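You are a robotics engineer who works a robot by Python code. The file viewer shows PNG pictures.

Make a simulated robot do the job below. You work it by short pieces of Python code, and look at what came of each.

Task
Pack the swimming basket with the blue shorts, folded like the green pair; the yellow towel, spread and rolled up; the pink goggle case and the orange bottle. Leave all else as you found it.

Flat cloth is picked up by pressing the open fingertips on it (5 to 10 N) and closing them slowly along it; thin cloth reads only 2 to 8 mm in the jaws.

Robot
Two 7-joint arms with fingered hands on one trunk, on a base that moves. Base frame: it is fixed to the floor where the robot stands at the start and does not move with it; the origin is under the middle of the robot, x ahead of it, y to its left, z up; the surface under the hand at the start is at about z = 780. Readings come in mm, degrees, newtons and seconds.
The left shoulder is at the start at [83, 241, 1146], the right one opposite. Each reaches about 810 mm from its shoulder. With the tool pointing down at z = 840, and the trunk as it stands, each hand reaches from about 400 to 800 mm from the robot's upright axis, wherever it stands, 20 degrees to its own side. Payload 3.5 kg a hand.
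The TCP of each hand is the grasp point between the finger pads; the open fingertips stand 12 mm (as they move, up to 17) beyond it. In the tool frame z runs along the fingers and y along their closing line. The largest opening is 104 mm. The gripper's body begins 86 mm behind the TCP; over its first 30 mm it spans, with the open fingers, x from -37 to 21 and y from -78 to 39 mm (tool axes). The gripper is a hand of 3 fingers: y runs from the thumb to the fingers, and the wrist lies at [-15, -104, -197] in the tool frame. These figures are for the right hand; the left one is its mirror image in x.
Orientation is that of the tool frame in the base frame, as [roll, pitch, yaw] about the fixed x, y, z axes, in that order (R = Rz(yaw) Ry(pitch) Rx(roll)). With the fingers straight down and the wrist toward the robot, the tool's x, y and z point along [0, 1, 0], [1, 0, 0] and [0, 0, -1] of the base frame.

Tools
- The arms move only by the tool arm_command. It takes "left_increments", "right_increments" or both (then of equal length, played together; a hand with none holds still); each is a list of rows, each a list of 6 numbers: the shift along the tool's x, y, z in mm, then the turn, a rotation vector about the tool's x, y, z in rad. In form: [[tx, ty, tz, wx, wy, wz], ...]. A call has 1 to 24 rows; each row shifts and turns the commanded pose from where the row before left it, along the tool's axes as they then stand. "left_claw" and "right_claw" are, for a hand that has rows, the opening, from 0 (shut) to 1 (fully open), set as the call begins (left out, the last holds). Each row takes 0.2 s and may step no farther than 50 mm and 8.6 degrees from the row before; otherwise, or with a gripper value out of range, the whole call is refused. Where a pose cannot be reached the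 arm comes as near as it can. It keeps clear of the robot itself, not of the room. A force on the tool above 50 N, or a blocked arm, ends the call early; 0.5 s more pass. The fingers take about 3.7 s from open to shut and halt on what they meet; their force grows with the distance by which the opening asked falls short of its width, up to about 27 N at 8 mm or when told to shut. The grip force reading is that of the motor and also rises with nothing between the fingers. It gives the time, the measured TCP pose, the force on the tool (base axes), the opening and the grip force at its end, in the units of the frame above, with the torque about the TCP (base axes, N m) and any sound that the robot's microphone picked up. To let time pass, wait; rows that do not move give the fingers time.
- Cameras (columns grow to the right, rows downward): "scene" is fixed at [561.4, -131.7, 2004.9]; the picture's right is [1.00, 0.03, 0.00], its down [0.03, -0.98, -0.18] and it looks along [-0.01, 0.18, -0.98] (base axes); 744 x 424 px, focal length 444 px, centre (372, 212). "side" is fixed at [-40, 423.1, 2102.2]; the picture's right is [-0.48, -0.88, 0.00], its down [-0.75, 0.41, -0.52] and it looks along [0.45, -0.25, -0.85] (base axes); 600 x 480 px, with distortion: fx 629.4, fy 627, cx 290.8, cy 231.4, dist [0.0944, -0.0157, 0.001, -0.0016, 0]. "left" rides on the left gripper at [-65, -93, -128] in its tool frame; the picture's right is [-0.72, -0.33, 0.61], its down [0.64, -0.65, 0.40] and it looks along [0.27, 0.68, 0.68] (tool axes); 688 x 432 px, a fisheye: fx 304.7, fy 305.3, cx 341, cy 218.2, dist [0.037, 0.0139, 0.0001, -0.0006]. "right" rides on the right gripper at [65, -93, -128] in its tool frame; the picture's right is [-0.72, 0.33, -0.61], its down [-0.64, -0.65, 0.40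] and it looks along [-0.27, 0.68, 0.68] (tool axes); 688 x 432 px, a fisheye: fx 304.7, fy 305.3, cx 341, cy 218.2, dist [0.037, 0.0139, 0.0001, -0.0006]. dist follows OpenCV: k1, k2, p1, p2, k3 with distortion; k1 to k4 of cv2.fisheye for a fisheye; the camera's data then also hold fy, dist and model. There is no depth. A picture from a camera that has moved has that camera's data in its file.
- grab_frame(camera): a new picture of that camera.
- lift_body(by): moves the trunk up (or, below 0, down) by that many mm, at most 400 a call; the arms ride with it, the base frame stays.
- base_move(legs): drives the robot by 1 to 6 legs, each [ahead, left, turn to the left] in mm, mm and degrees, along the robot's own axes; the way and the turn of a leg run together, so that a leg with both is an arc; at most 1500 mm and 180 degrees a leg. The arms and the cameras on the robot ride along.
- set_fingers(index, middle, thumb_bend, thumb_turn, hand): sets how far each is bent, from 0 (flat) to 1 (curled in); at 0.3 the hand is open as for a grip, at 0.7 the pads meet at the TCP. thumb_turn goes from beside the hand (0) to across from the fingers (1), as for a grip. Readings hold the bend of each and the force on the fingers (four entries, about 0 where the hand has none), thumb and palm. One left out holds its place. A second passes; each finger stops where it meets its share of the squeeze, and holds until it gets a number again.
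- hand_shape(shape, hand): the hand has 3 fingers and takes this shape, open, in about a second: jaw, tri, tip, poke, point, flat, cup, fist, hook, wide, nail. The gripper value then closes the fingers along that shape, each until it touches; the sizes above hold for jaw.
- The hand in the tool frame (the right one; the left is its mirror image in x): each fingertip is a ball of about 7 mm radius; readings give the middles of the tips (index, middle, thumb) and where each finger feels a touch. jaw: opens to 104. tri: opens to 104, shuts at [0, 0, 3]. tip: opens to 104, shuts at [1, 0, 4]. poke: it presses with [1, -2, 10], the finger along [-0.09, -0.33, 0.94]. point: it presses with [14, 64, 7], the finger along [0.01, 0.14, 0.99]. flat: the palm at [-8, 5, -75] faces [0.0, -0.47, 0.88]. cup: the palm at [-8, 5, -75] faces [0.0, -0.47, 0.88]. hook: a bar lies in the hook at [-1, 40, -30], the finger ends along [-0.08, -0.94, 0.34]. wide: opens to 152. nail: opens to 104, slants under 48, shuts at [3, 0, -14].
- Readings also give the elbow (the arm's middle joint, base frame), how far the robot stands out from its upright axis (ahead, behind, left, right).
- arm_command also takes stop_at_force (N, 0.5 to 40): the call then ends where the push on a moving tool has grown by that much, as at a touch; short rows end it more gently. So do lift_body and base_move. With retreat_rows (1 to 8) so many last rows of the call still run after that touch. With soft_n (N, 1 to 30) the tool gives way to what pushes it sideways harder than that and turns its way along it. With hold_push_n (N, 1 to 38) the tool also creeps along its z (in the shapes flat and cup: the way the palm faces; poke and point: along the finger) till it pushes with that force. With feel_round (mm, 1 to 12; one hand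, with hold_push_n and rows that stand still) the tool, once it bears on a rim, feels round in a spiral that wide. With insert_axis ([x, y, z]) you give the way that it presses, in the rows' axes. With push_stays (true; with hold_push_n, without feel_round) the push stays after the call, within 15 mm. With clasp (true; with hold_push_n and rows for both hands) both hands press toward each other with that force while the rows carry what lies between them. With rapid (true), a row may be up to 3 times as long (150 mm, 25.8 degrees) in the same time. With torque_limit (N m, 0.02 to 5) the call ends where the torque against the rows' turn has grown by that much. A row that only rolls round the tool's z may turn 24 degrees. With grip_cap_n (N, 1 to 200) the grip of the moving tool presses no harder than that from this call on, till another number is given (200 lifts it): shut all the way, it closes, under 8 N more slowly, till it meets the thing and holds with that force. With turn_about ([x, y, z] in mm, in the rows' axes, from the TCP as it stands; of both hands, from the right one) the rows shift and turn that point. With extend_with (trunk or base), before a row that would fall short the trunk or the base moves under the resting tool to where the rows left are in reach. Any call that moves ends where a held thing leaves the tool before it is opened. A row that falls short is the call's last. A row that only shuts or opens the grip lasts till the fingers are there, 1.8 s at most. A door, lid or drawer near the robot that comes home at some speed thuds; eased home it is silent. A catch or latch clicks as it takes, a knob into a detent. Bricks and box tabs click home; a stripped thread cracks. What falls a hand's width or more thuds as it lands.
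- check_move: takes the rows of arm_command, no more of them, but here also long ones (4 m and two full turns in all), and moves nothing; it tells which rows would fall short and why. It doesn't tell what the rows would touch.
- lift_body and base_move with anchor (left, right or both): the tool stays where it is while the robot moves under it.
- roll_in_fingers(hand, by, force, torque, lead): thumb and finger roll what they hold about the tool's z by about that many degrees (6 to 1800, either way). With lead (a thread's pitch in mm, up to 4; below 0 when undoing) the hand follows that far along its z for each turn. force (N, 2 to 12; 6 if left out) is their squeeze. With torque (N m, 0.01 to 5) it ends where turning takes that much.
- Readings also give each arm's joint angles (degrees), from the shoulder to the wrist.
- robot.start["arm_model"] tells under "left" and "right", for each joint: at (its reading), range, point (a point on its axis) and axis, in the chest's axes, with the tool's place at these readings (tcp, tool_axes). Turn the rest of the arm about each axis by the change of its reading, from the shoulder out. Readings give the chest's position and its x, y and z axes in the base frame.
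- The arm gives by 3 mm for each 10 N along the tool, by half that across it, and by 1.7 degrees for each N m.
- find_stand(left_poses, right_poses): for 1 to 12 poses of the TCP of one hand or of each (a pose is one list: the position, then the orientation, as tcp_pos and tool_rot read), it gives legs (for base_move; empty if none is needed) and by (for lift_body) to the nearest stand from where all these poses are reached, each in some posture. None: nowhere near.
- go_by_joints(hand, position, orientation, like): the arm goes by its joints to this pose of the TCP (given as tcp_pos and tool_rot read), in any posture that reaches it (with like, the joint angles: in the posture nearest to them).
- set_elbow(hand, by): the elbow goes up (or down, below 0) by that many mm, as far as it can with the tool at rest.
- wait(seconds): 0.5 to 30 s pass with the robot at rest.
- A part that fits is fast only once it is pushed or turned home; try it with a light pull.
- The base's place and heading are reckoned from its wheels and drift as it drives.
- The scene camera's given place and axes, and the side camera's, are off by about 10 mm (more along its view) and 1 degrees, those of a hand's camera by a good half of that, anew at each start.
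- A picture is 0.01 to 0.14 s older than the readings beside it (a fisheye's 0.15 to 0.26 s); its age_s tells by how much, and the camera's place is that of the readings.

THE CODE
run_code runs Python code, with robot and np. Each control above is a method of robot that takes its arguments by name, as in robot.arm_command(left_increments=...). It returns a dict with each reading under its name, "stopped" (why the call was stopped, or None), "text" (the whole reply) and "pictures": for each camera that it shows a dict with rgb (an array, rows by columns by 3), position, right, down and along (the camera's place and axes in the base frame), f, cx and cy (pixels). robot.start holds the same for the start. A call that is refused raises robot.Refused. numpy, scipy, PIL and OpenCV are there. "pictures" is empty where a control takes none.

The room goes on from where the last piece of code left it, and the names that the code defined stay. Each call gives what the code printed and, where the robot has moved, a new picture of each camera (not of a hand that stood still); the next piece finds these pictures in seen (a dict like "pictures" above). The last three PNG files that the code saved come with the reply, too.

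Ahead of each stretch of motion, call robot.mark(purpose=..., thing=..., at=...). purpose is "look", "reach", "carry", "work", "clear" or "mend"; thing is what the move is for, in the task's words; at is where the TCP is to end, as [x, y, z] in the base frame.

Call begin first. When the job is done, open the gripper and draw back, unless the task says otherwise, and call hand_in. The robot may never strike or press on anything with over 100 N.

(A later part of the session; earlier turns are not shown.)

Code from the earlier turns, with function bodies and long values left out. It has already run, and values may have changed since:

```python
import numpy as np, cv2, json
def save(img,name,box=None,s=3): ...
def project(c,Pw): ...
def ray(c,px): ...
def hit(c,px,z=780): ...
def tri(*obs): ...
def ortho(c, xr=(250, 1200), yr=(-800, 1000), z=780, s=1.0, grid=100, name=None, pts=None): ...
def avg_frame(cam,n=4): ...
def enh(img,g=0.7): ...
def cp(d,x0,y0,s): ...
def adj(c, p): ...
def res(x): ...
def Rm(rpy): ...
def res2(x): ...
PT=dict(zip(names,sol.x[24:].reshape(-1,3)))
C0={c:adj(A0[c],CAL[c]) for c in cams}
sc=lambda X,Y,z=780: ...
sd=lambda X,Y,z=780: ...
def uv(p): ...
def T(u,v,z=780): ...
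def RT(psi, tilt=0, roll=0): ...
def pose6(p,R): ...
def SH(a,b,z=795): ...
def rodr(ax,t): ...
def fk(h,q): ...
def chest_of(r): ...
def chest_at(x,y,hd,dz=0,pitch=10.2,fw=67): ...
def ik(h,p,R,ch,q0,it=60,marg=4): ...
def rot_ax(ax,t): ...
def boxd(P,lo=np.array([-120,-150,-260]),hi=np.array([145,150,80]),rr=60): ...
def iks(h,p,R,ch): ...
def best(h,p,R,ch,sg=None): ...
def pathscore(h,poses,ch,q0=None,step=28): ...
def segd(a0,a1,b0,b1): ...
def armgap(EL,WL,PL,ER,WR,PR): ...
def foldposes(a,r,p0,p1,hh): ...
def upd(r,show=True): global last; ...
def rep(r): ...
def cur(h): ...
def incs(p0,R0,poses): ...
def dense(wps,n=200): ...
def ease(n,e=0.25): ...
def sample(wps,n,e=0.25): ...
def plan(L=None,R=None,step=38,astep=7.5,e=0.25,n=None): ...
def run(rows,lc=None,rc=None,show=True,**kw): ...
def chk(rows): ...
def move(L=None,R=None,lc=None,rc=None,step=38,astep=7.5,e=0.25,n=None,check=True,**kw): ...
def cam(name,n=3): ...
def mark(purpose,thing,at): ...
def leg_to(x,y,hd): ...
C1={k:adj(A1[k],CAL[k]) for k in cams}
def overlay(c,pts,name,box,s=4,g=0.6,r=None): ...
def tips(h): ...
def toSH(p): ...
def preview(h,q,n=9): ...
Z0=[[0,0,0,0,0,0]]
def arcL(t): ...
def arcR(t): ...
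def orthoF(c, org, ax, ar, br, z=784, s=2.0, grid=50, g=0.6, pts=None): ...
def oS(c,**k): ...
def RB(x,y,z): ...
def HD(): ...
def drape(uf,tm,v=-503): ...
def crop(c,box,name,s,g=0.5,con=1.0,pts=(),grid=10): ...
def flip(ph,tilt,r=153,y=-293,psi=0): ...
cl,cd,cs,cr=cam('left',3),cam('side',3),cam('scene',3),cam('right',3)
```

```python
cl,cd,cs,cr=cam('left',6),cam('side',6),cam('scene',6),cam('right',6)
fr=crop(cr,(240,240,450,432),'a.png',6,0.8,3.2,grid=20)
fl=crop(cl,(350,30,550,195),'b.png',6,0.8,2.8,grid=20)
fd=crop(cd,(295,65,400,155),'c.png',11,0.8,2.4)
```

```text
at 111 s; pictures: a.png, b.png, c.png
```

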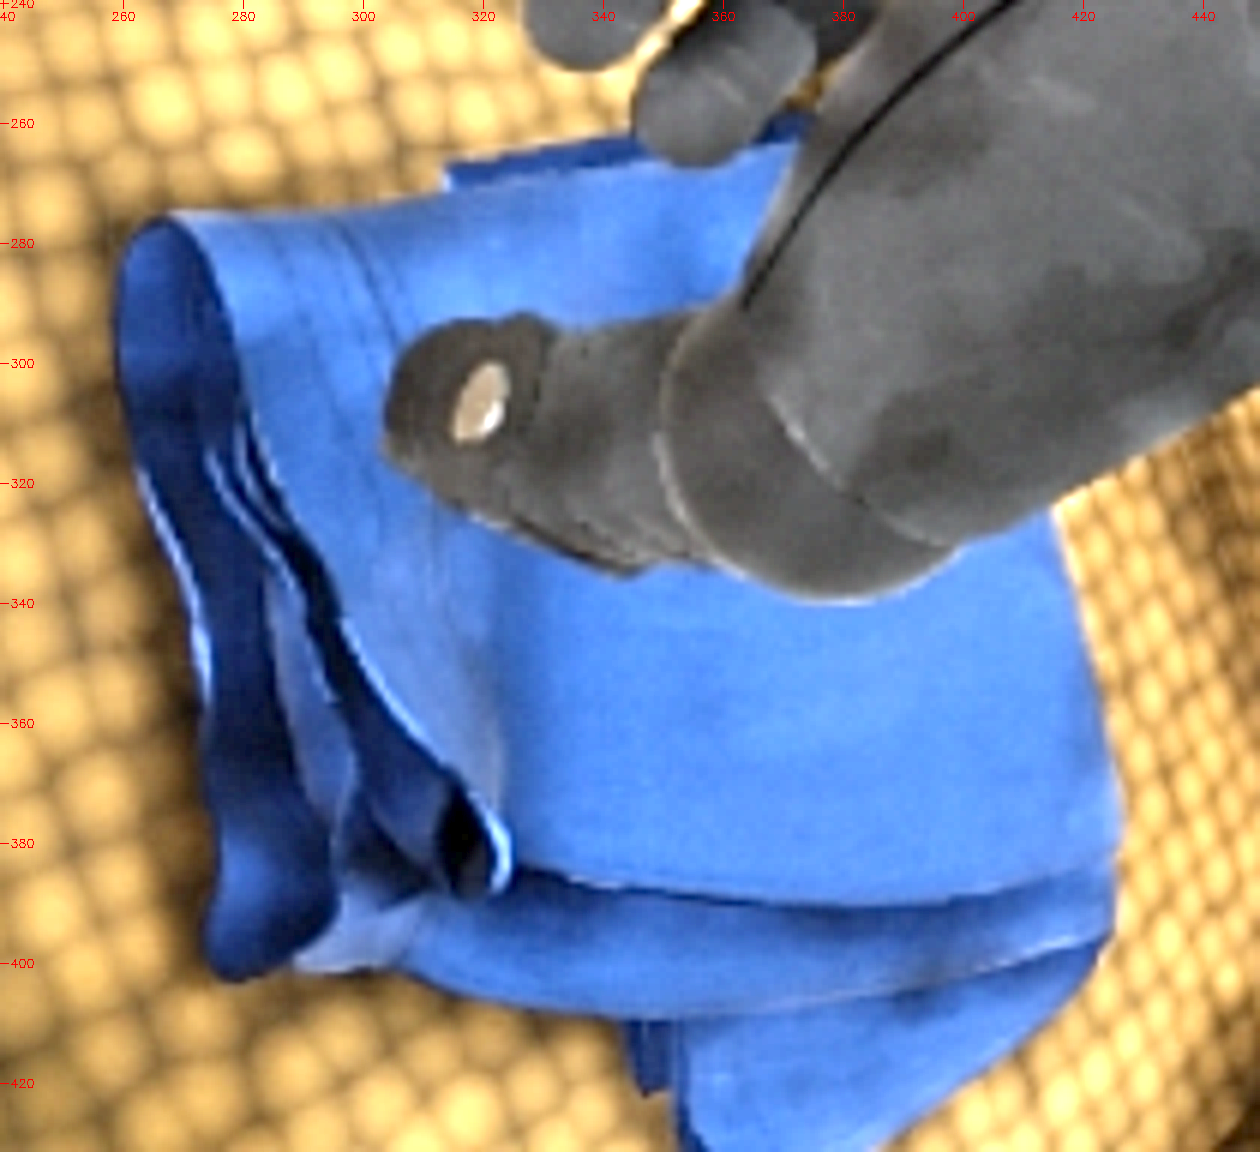

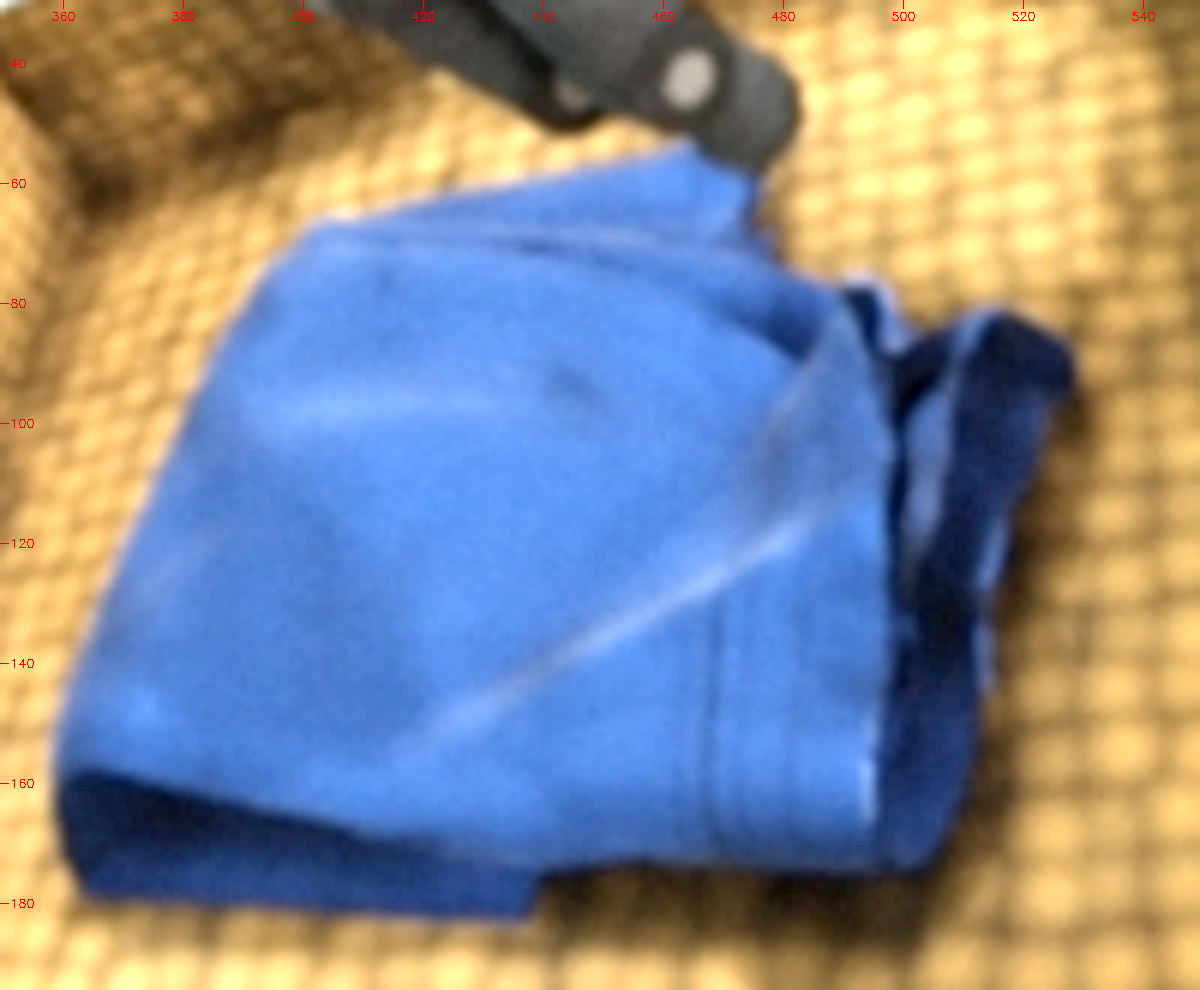

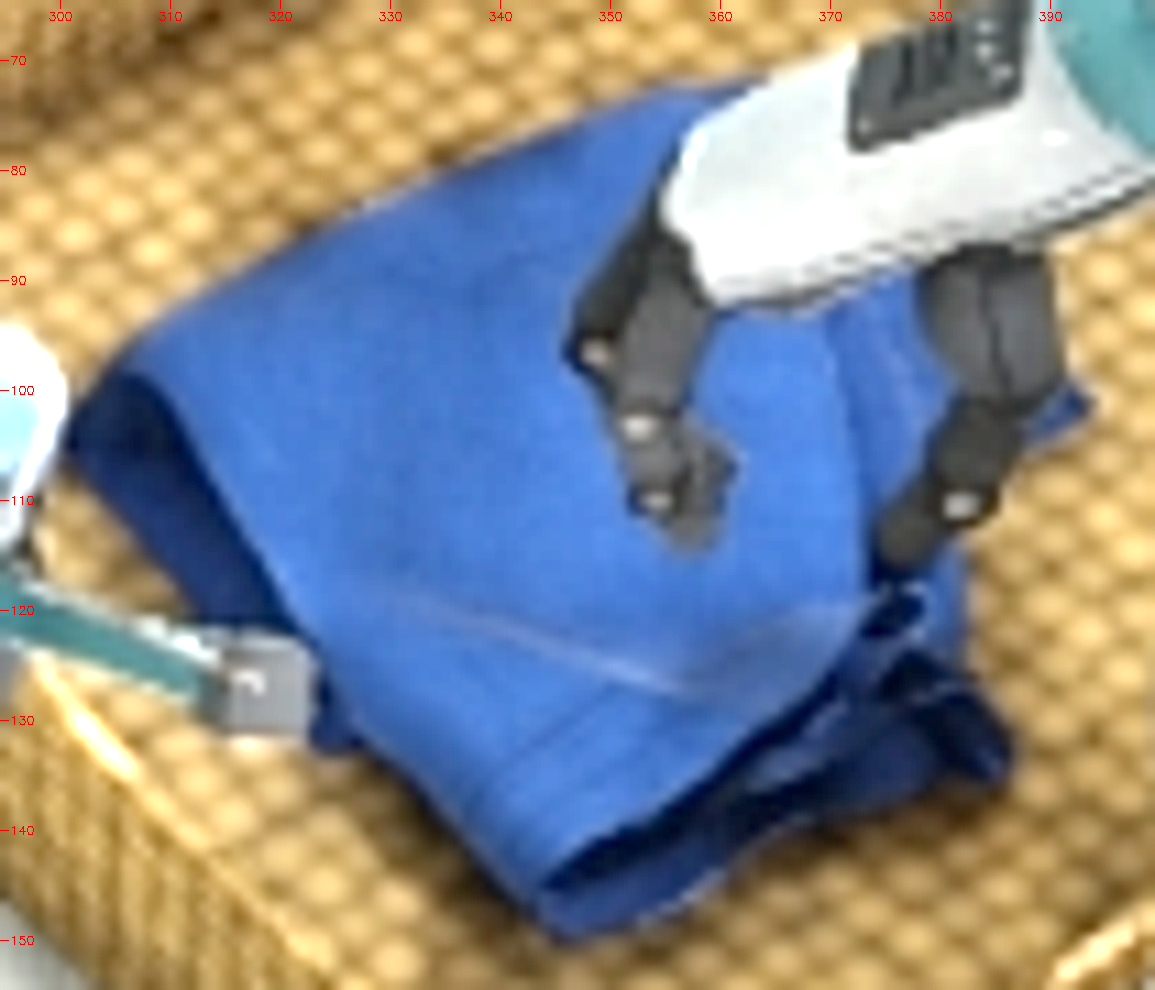

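```python
K={}
for n,o in dict(topcorner=(fr(485,880),fl(865,280),fd(905,590)),lowcorner=(fr(228,978),fl(1068,365),fd(1005,770)),spine=(fr(162,218),fl(890,868),fd(545,915)),Rin=(fr(442,163),fl(525,918),fd(335,755)),foldtopL=(fl(100,770),fd(135,372),(cs,(531,327))),foldbotL=(fl(85,895),fd(70,450),(cs,(533,321.5))),foldR=(fl(320,222),fd(700,85),fr(1115,880))).items():
    p,e=tri(*o); K[n]=p; print(n,p,uv(p),e)
```

```text
topcorner [ 826.  -325.3  832.2] [ 738.1 -493.2  832.2] [2.1, 2.3, 3.2]
lowcorner [ 793.3 -337.2  795.4] [ 703.7 -497.8  795.4] [2.2, 1.7, 2.2]
spine [ 799.7 -206.9  808.6] [ 737.6 -371.8  808.6] [2.5, 1.5, 1.1]
Rin [ 874.7 -194.5  793.8] [ 813.5 -375.7  793.8] [0.5, 0.4, 0.1]
foldtopL [ 976.1 -199.1  824.8] [ 911.7 -401.7  824.8] [6.1, 4.7, 1.8]
foldbotL [ 993.  -186.3  791.6] [ 930.9 -392.8  791.6] [1.2, 0.4, 1.6]
foldR [ 995.4 -378.8  821.4] [ 892.3 -581.4  821.4] [7.0, 8.2, 3.0]
at 111 s; pictures: none, as the robot has not moved
```

```python
cs,cd=cam('scene',6),cam('side',6)
fs=crop(cs,(340,0,440,100),'a.png',12,0.9,1.3)
fd=crop(cd,(0,285,140,420),'b.png',9,0.9,1.3)
fr=crop(C1['right'],(55,0,255,180),'c.png',7,0.9,1.3)
fr0=lambda X,Y:(C0['right'],(20+X/4-.5,Y/4-.5))
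fl1=lambda X,Y:(C1['left'],(280+X/3.8-.5,Y/3.8-.5))
fl0=lambda X,Y:(C0['left'],(220+X/3.5-.5,Y/3.5-.5))
sd0=lambda X,Y:(C0['side'],(X/8-.5,280+Y/8-.5))
sc0=lambda X,Y:(C0['scene'],(330+X/10-.5,Y/10-.5))
for n,o in dict(A=(sd0(680,1015),sc0(205,455),fr(102,600),fl1(395,617),fl0(385,993)),B=(sd0(815,190),sc0(885,790),fr(1225,972),fl1(630,180),fl0(417,567),fr0(385,190)),B2=(sd0(905,143),sc0(880,875),fr(1275,1085),fl1(683,143),fl0(450,527),fr0(425,212)),stripe=(sd0(335,1025),sc0(350,225),fl1(250,595)),mid=(sd0(860,745),fl1(530,440),fl0(425,830)),Dc=(sd0(690,345),sc0(785,638),fr(1050,780),fr0(268,150))).items():
    p,e=tri(*o); K[n]=p; print(n,p,uv(p),e)
```

```text
A [483.1 601.6 784.5] [599.7 485.4 784.5] [2.4, 3.9, 1.2, 2.1, 0.5]
B [684.8 495.4 788. ] [774.3 338.9 788. ] [1.3, 0.4, 0.7, 0.7, 0.4, 0.2]
B2 [683.3 467.2 794.4] [766.9 311.6 794.4] [2.5, 1.9, 2.2, 1.8, 1.1, 1.7]
stripe [522.9 678.3 781.6] [654.9 551.9 781.6] [1.5, 1.9, 1.2]
mid [513.7 536.9 815.7] [615.9 415.7 815.7] [0.6, 4.1, 3.6]
Dc [655.8 540.7 791.5] [755.6 389.3 791.5] [1.9, 1.4, 3.5, 0.6]
at 111 s; pictures: a.png, b.png, c.png
```

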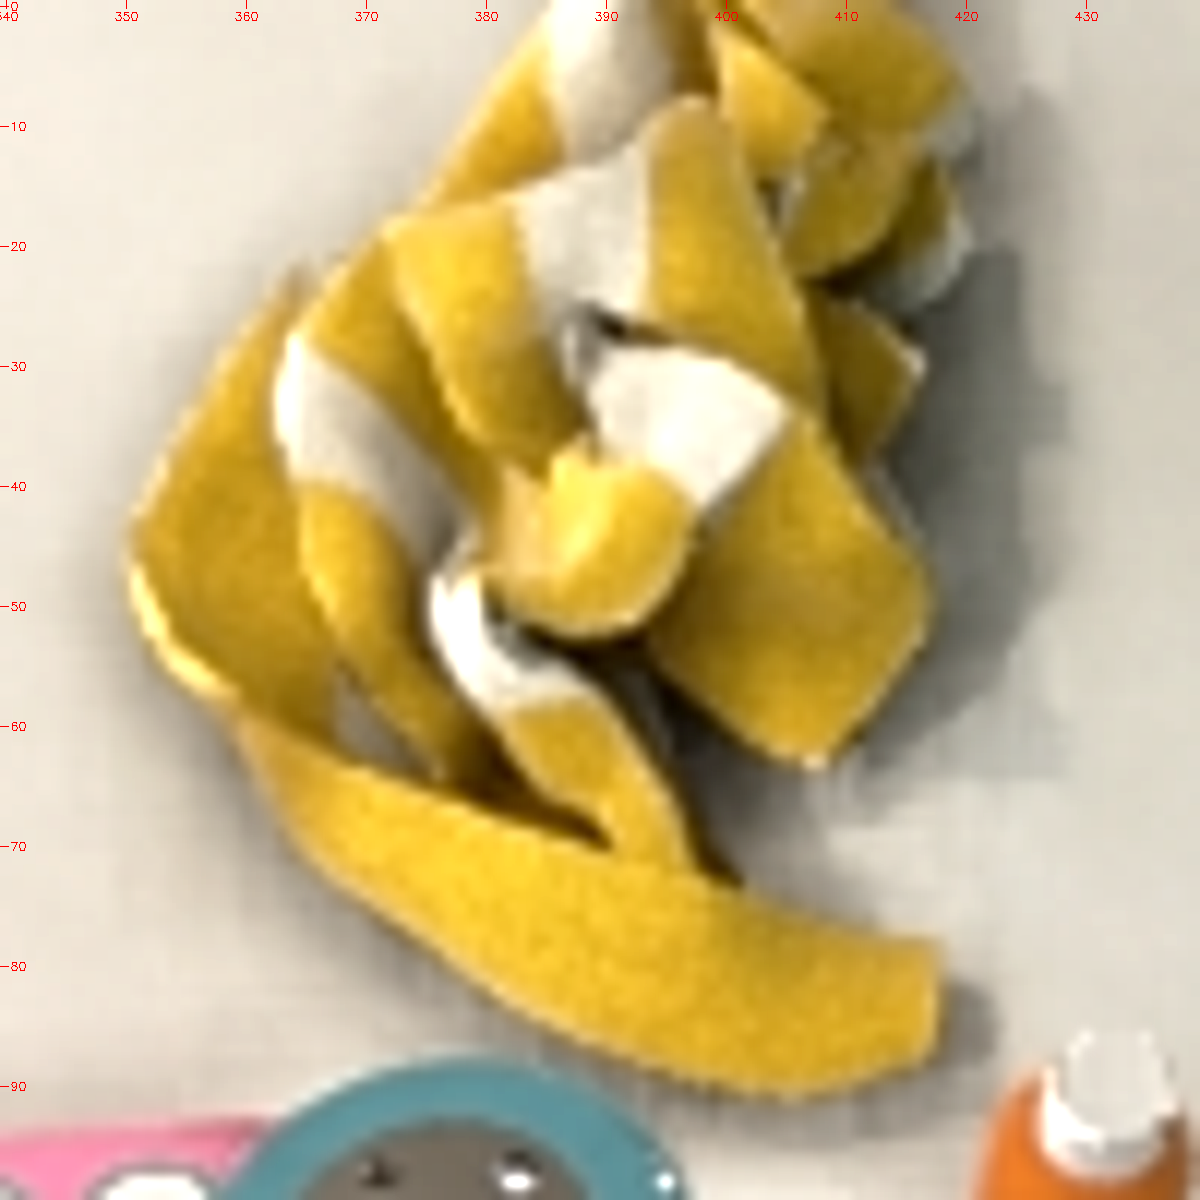

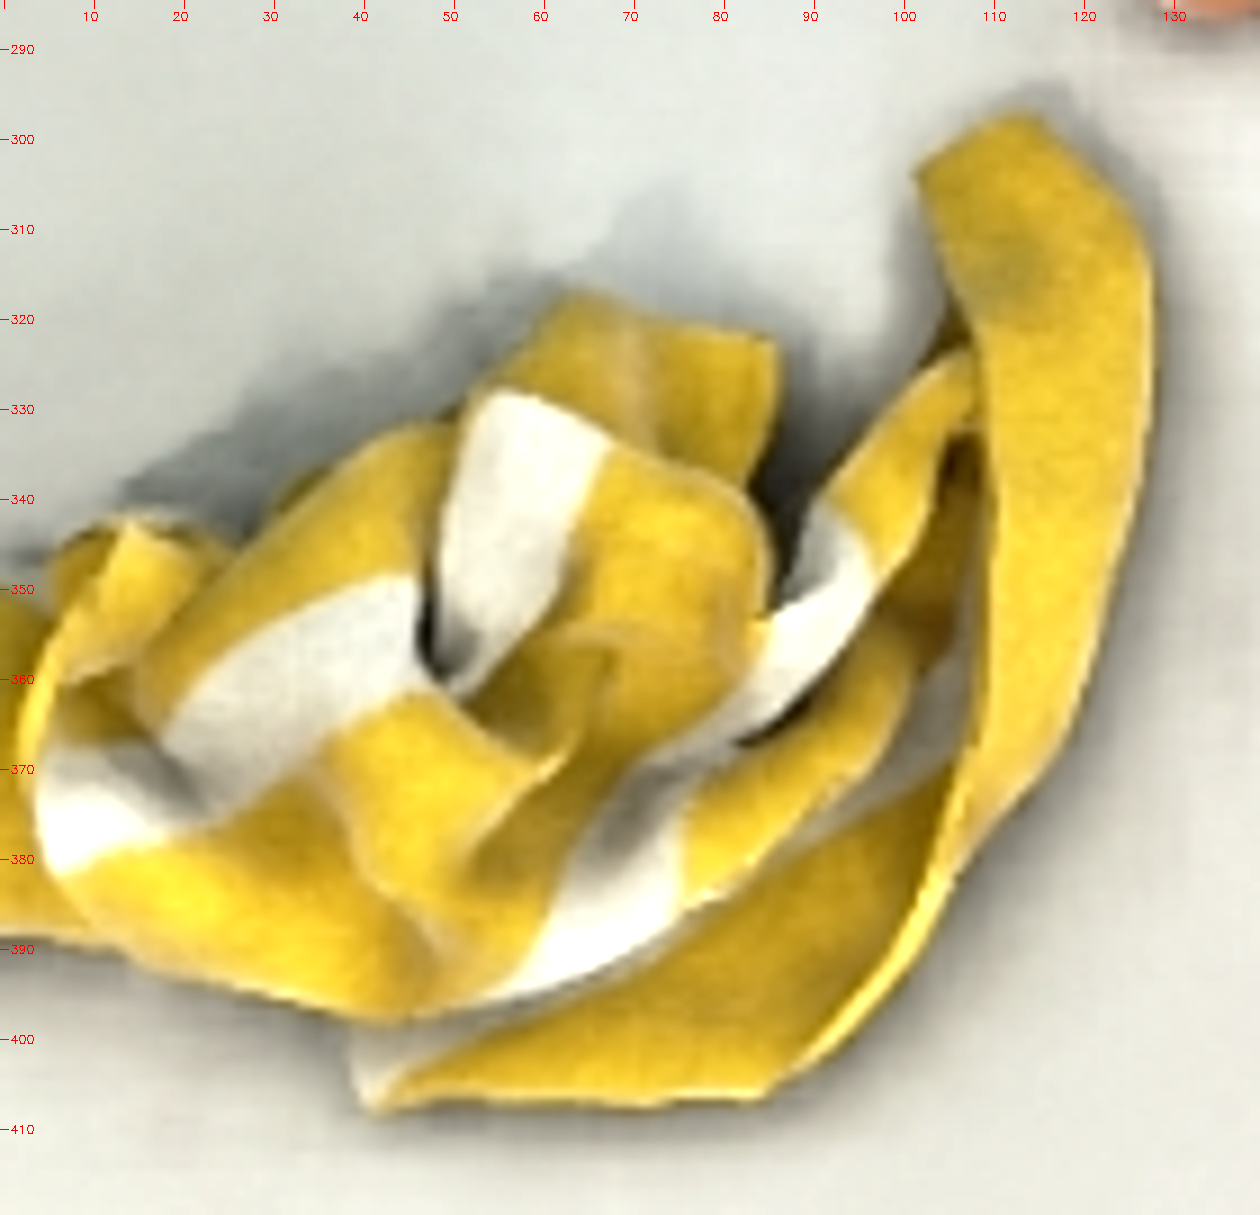

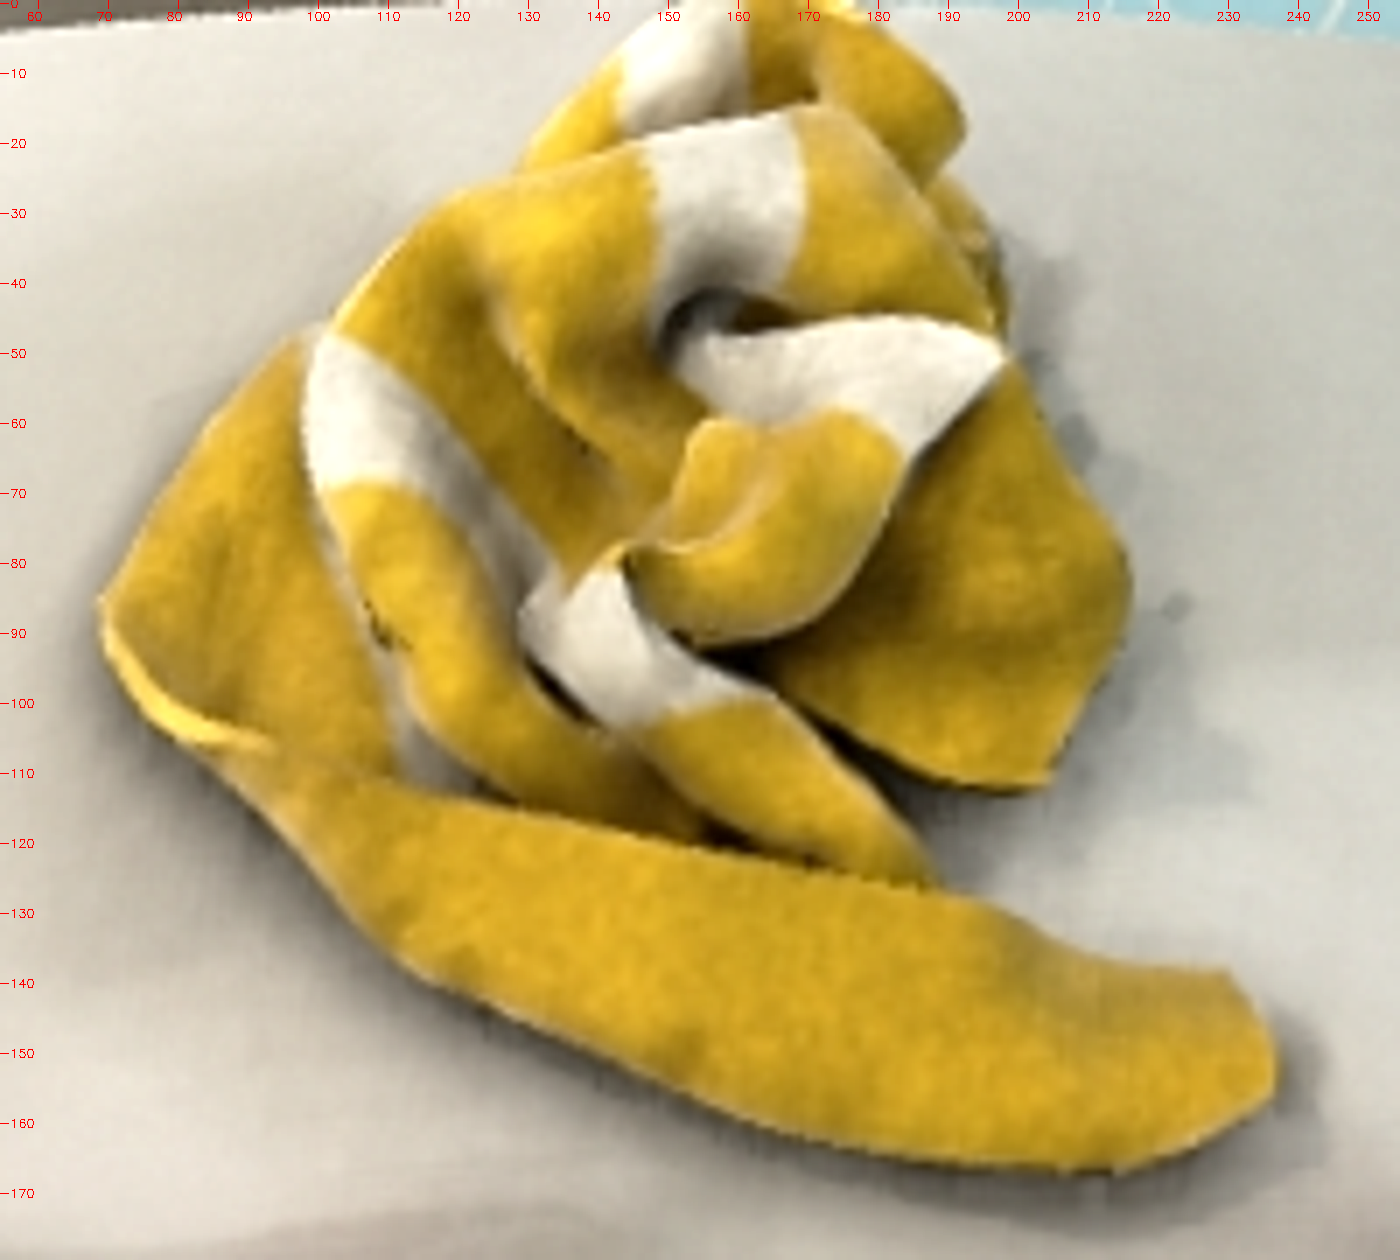

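```python
print('table leg',uv(hit(C1['left'],(470,330),0)))
mark('reach','yellow towel',K['B']+[0,0,8])
p=T(185,410); lg=leg_to(p[0],p[1],12.25); print(lg)
r=upd(robot.base_move(legs=[lg])); print(r['robot x, y, heading'],uv(cur('left')[0]),uv(cur('right')[0]))
cl,cr=cam('left',5),cam('right',5)
fl=crop(cl,(200,100,688,432),'a.png',3,0.8,1.5,grid=50,pts=[K['A'],K['B'],PT['lf'],PT['ln'],PT['cap']])
fr=crop(cr,(100,50,500,380),'b.png',3.5,0.8,1.5,grid=50,pts=[K['A'],K['B'],PT['lf'],PT['ln'],PT['cap']])
```

```text
table leg [495.9 616.6   0. ]
[-65.30344563228067, 685.2408181554464, 0.34999999999999964]
t 115.2 stopped: None
  left [591.0, 617.2, 959.3] [-179.6, 0.4, 56.0] F [0.1, 0.7, 0.2] open 46.6 grip 0.1 q [98.0, 37.0, -72.0, 111.0, 76.0, -72.0, 27.0]
  right [564.0, 420.9, 959.9] [-179.8, -0.2, 140.8] F [-0.1, -0.3, 0.9] open 30.3 grip 0.1 q [91.0, 49.0, -62.0, 132.0, 72.0, -81.0, 41.0]
[98.7, 438.9, 12.7] [708.5 477.8 959.3] [640.5 291.6 959.9]
at 115 s; pictures: scene, right, left, side, a.png, b.png
```

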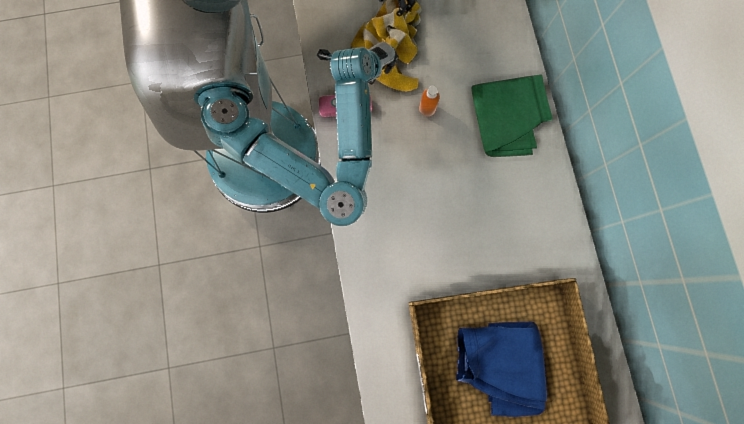

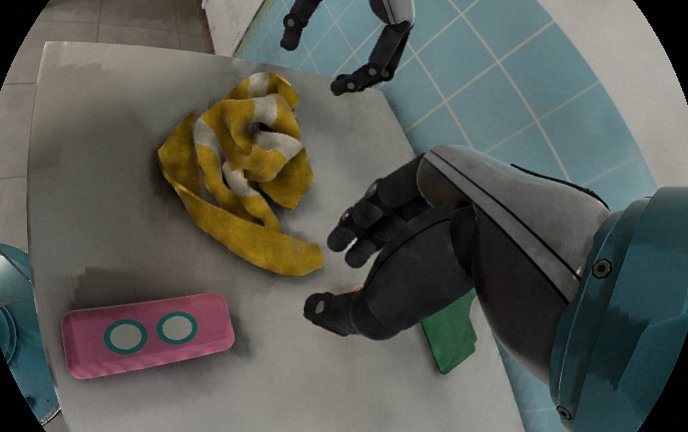

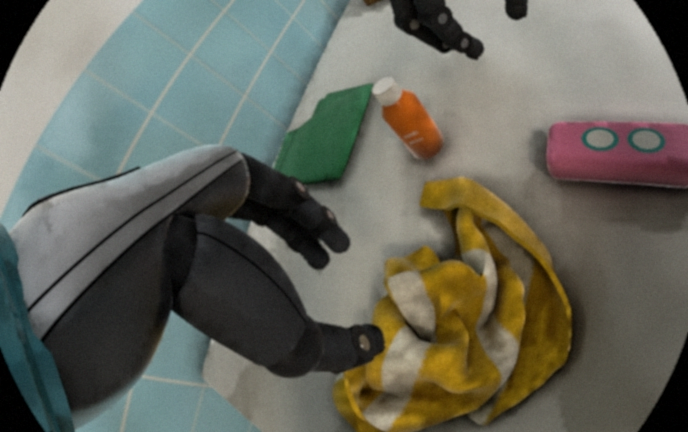

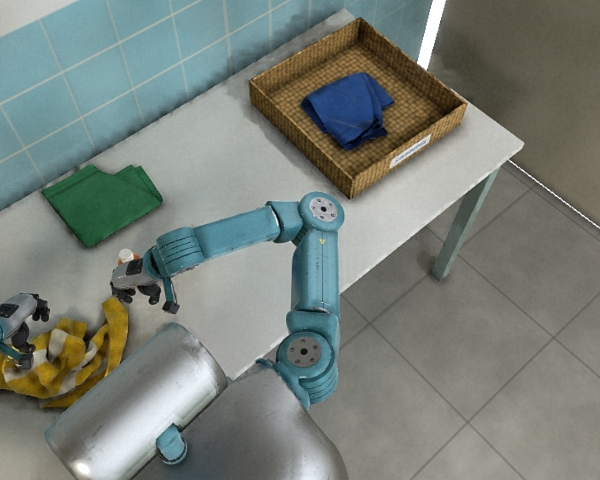

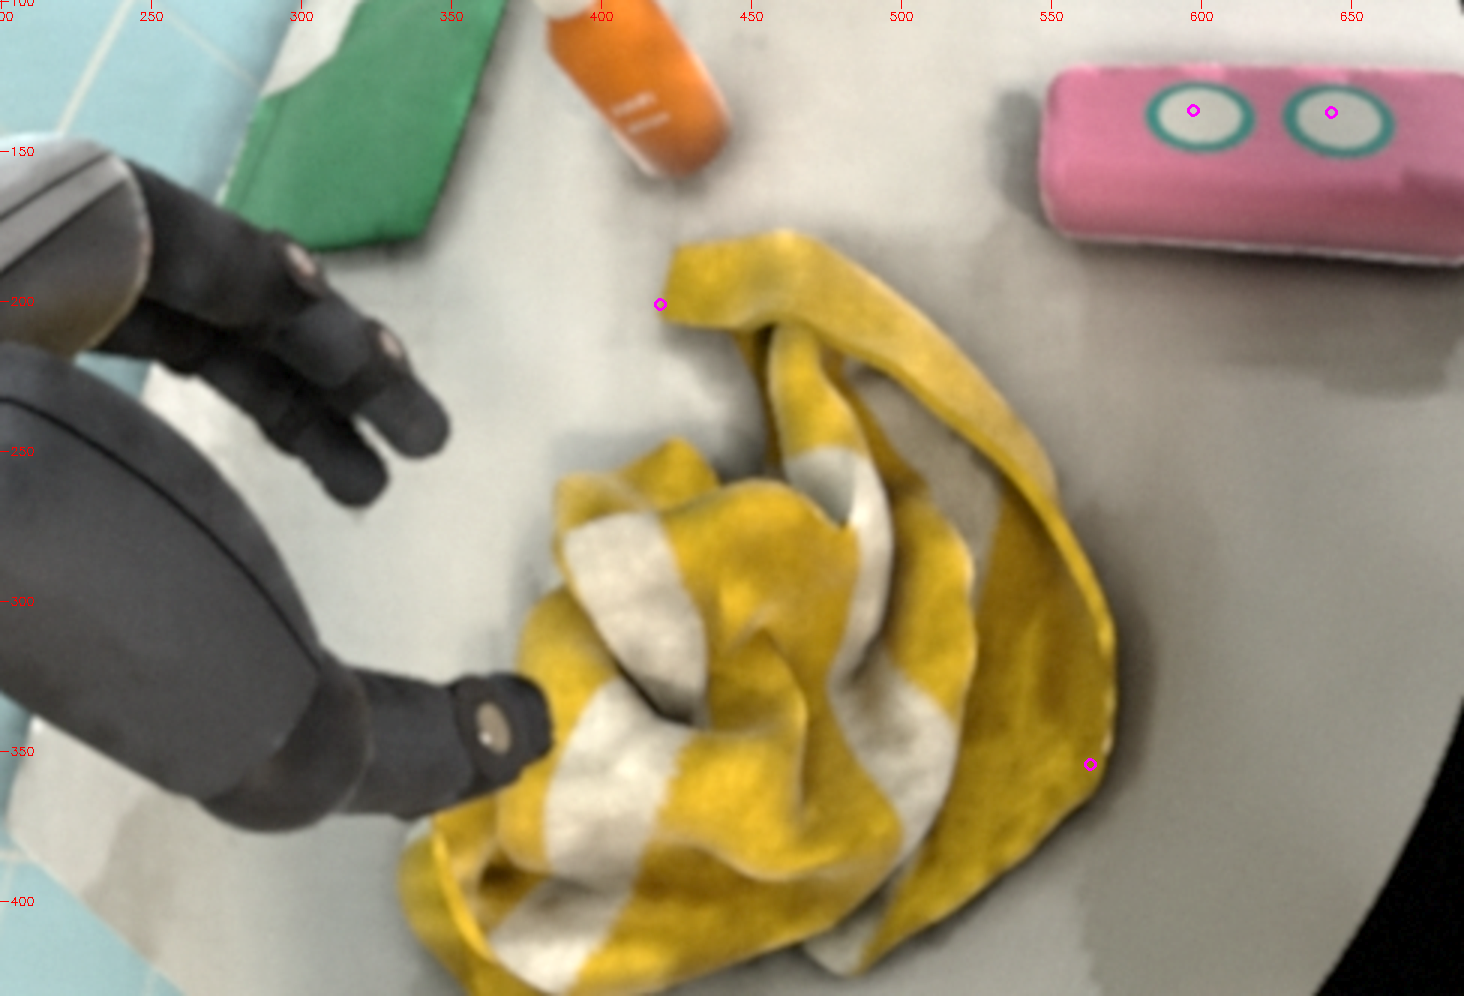

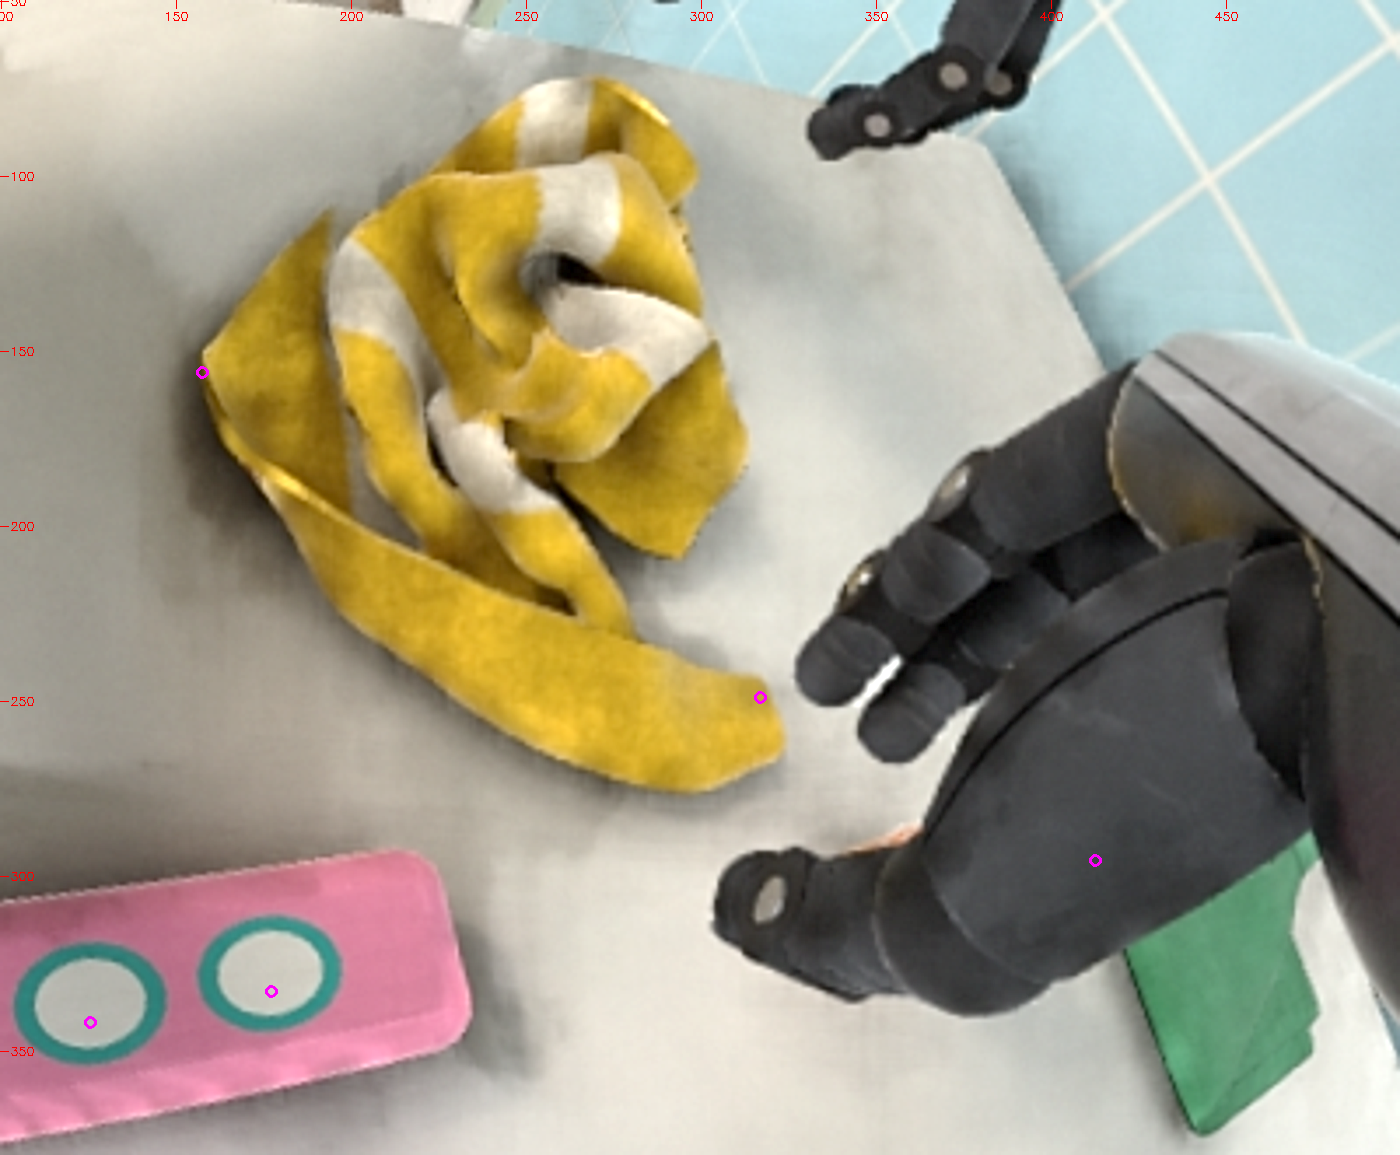

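```python
cs=cam('scene',4); cd=cam('side',4); cl=cam('left',3); cr=cam('right',3)
from PIL import Image
Image.fromarray(cs['rgb'].astype(np.uint8)).resize((1488,848),Image.LANCZOS).save('a.png')
Image.fromarray(cl['rgb'].astype(np.uint8)).resize((1376,864),Image.LANCZOS).save('b.png')
Image.fromarray(cr['rgb'].astype(np.uint8)).resize((1376,864),Image.LANCZOS).save('c.png')
```

```text
at 115 s; pictures: a.png, b.png, c.png
```

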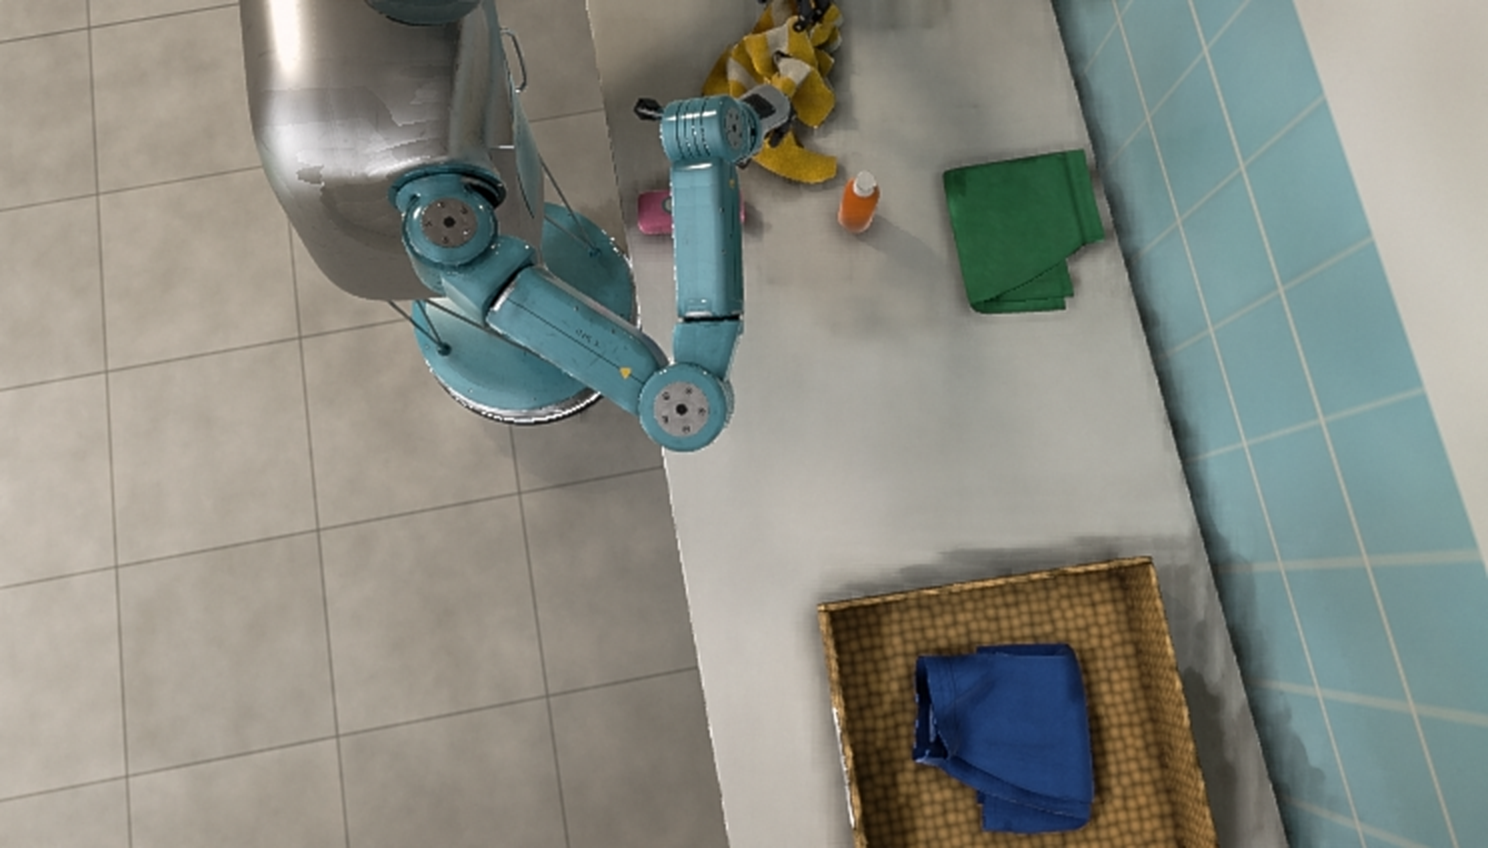

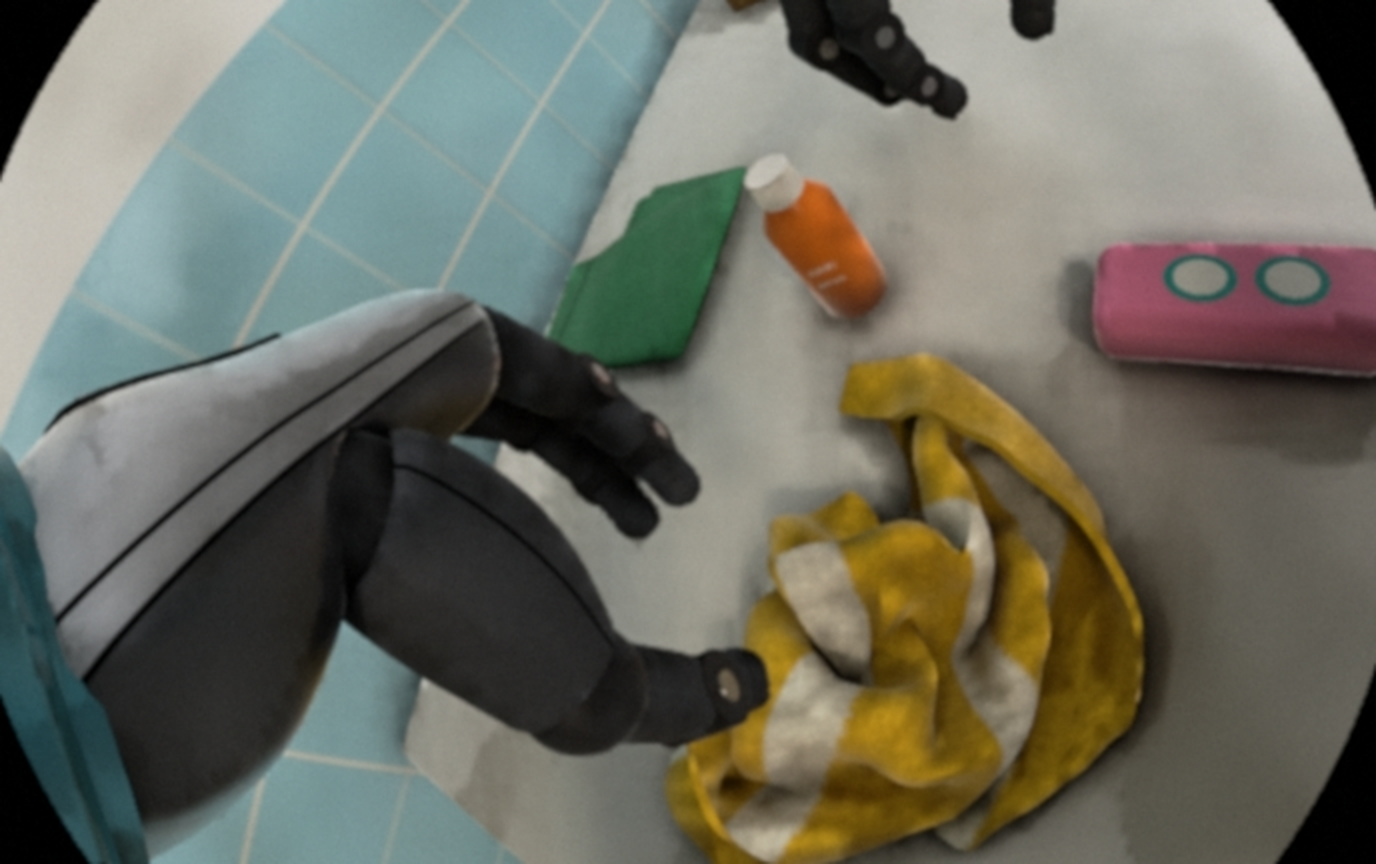

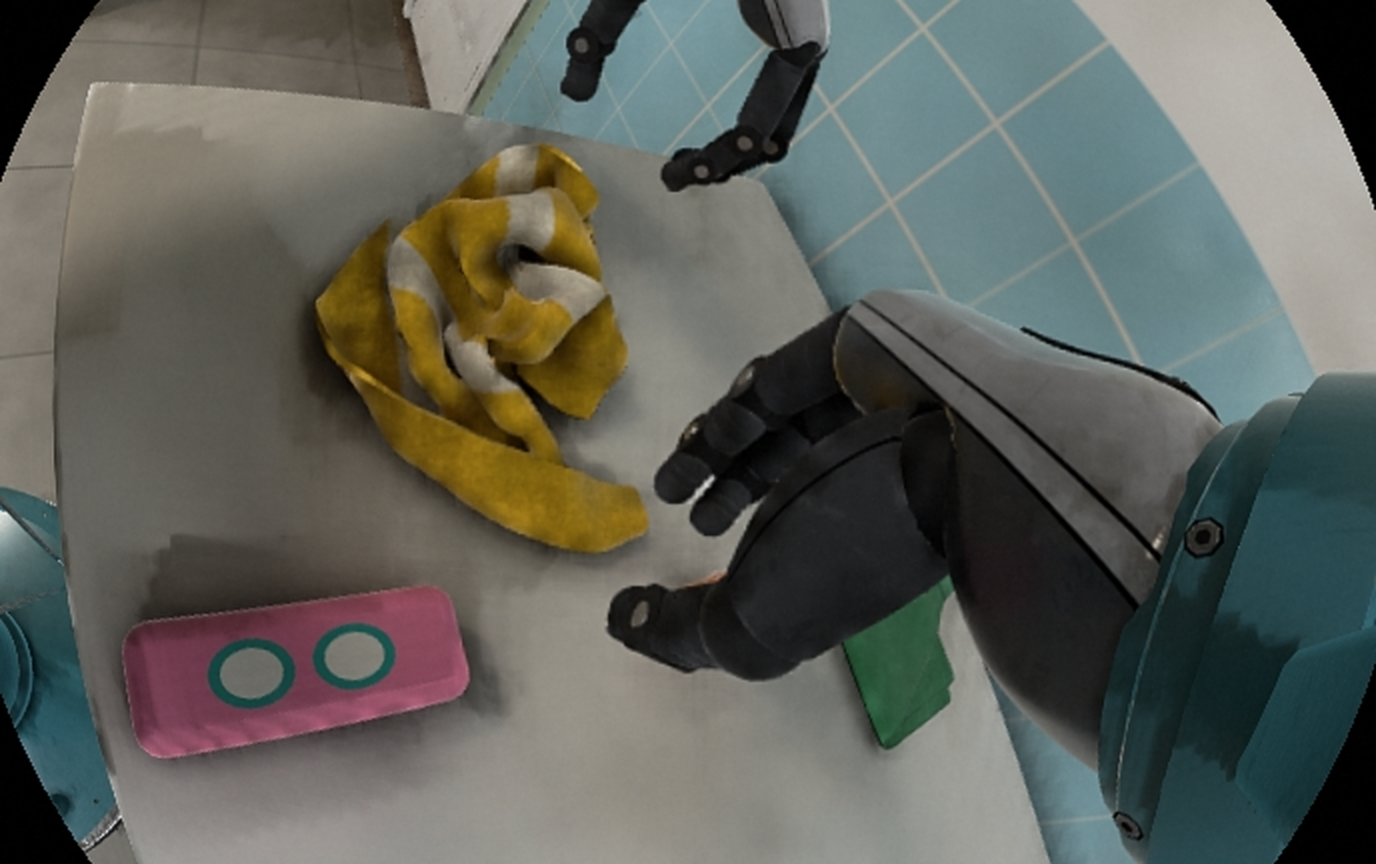

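```python
cl=cam('left',8); cr=cam('right',8); cd=cam('side',8)
fl=crop(cl,(320,160,600,432),'a.png',4,g=0.6,grid=20)
fr=crop(cr,(140,55,340,290),'b.png',5,g=0.55,grid=20)
print(project(cd,K['A']),project(cd,K['B']))
Image.fromarray(cd['rgb']).resize((1200,960),Image.LANCZOS).save('c.png')
```

```text
[ 85.2 405.3] [101.8 302.8]
at 115 s; pictures: a.png, b.png, c.png
```

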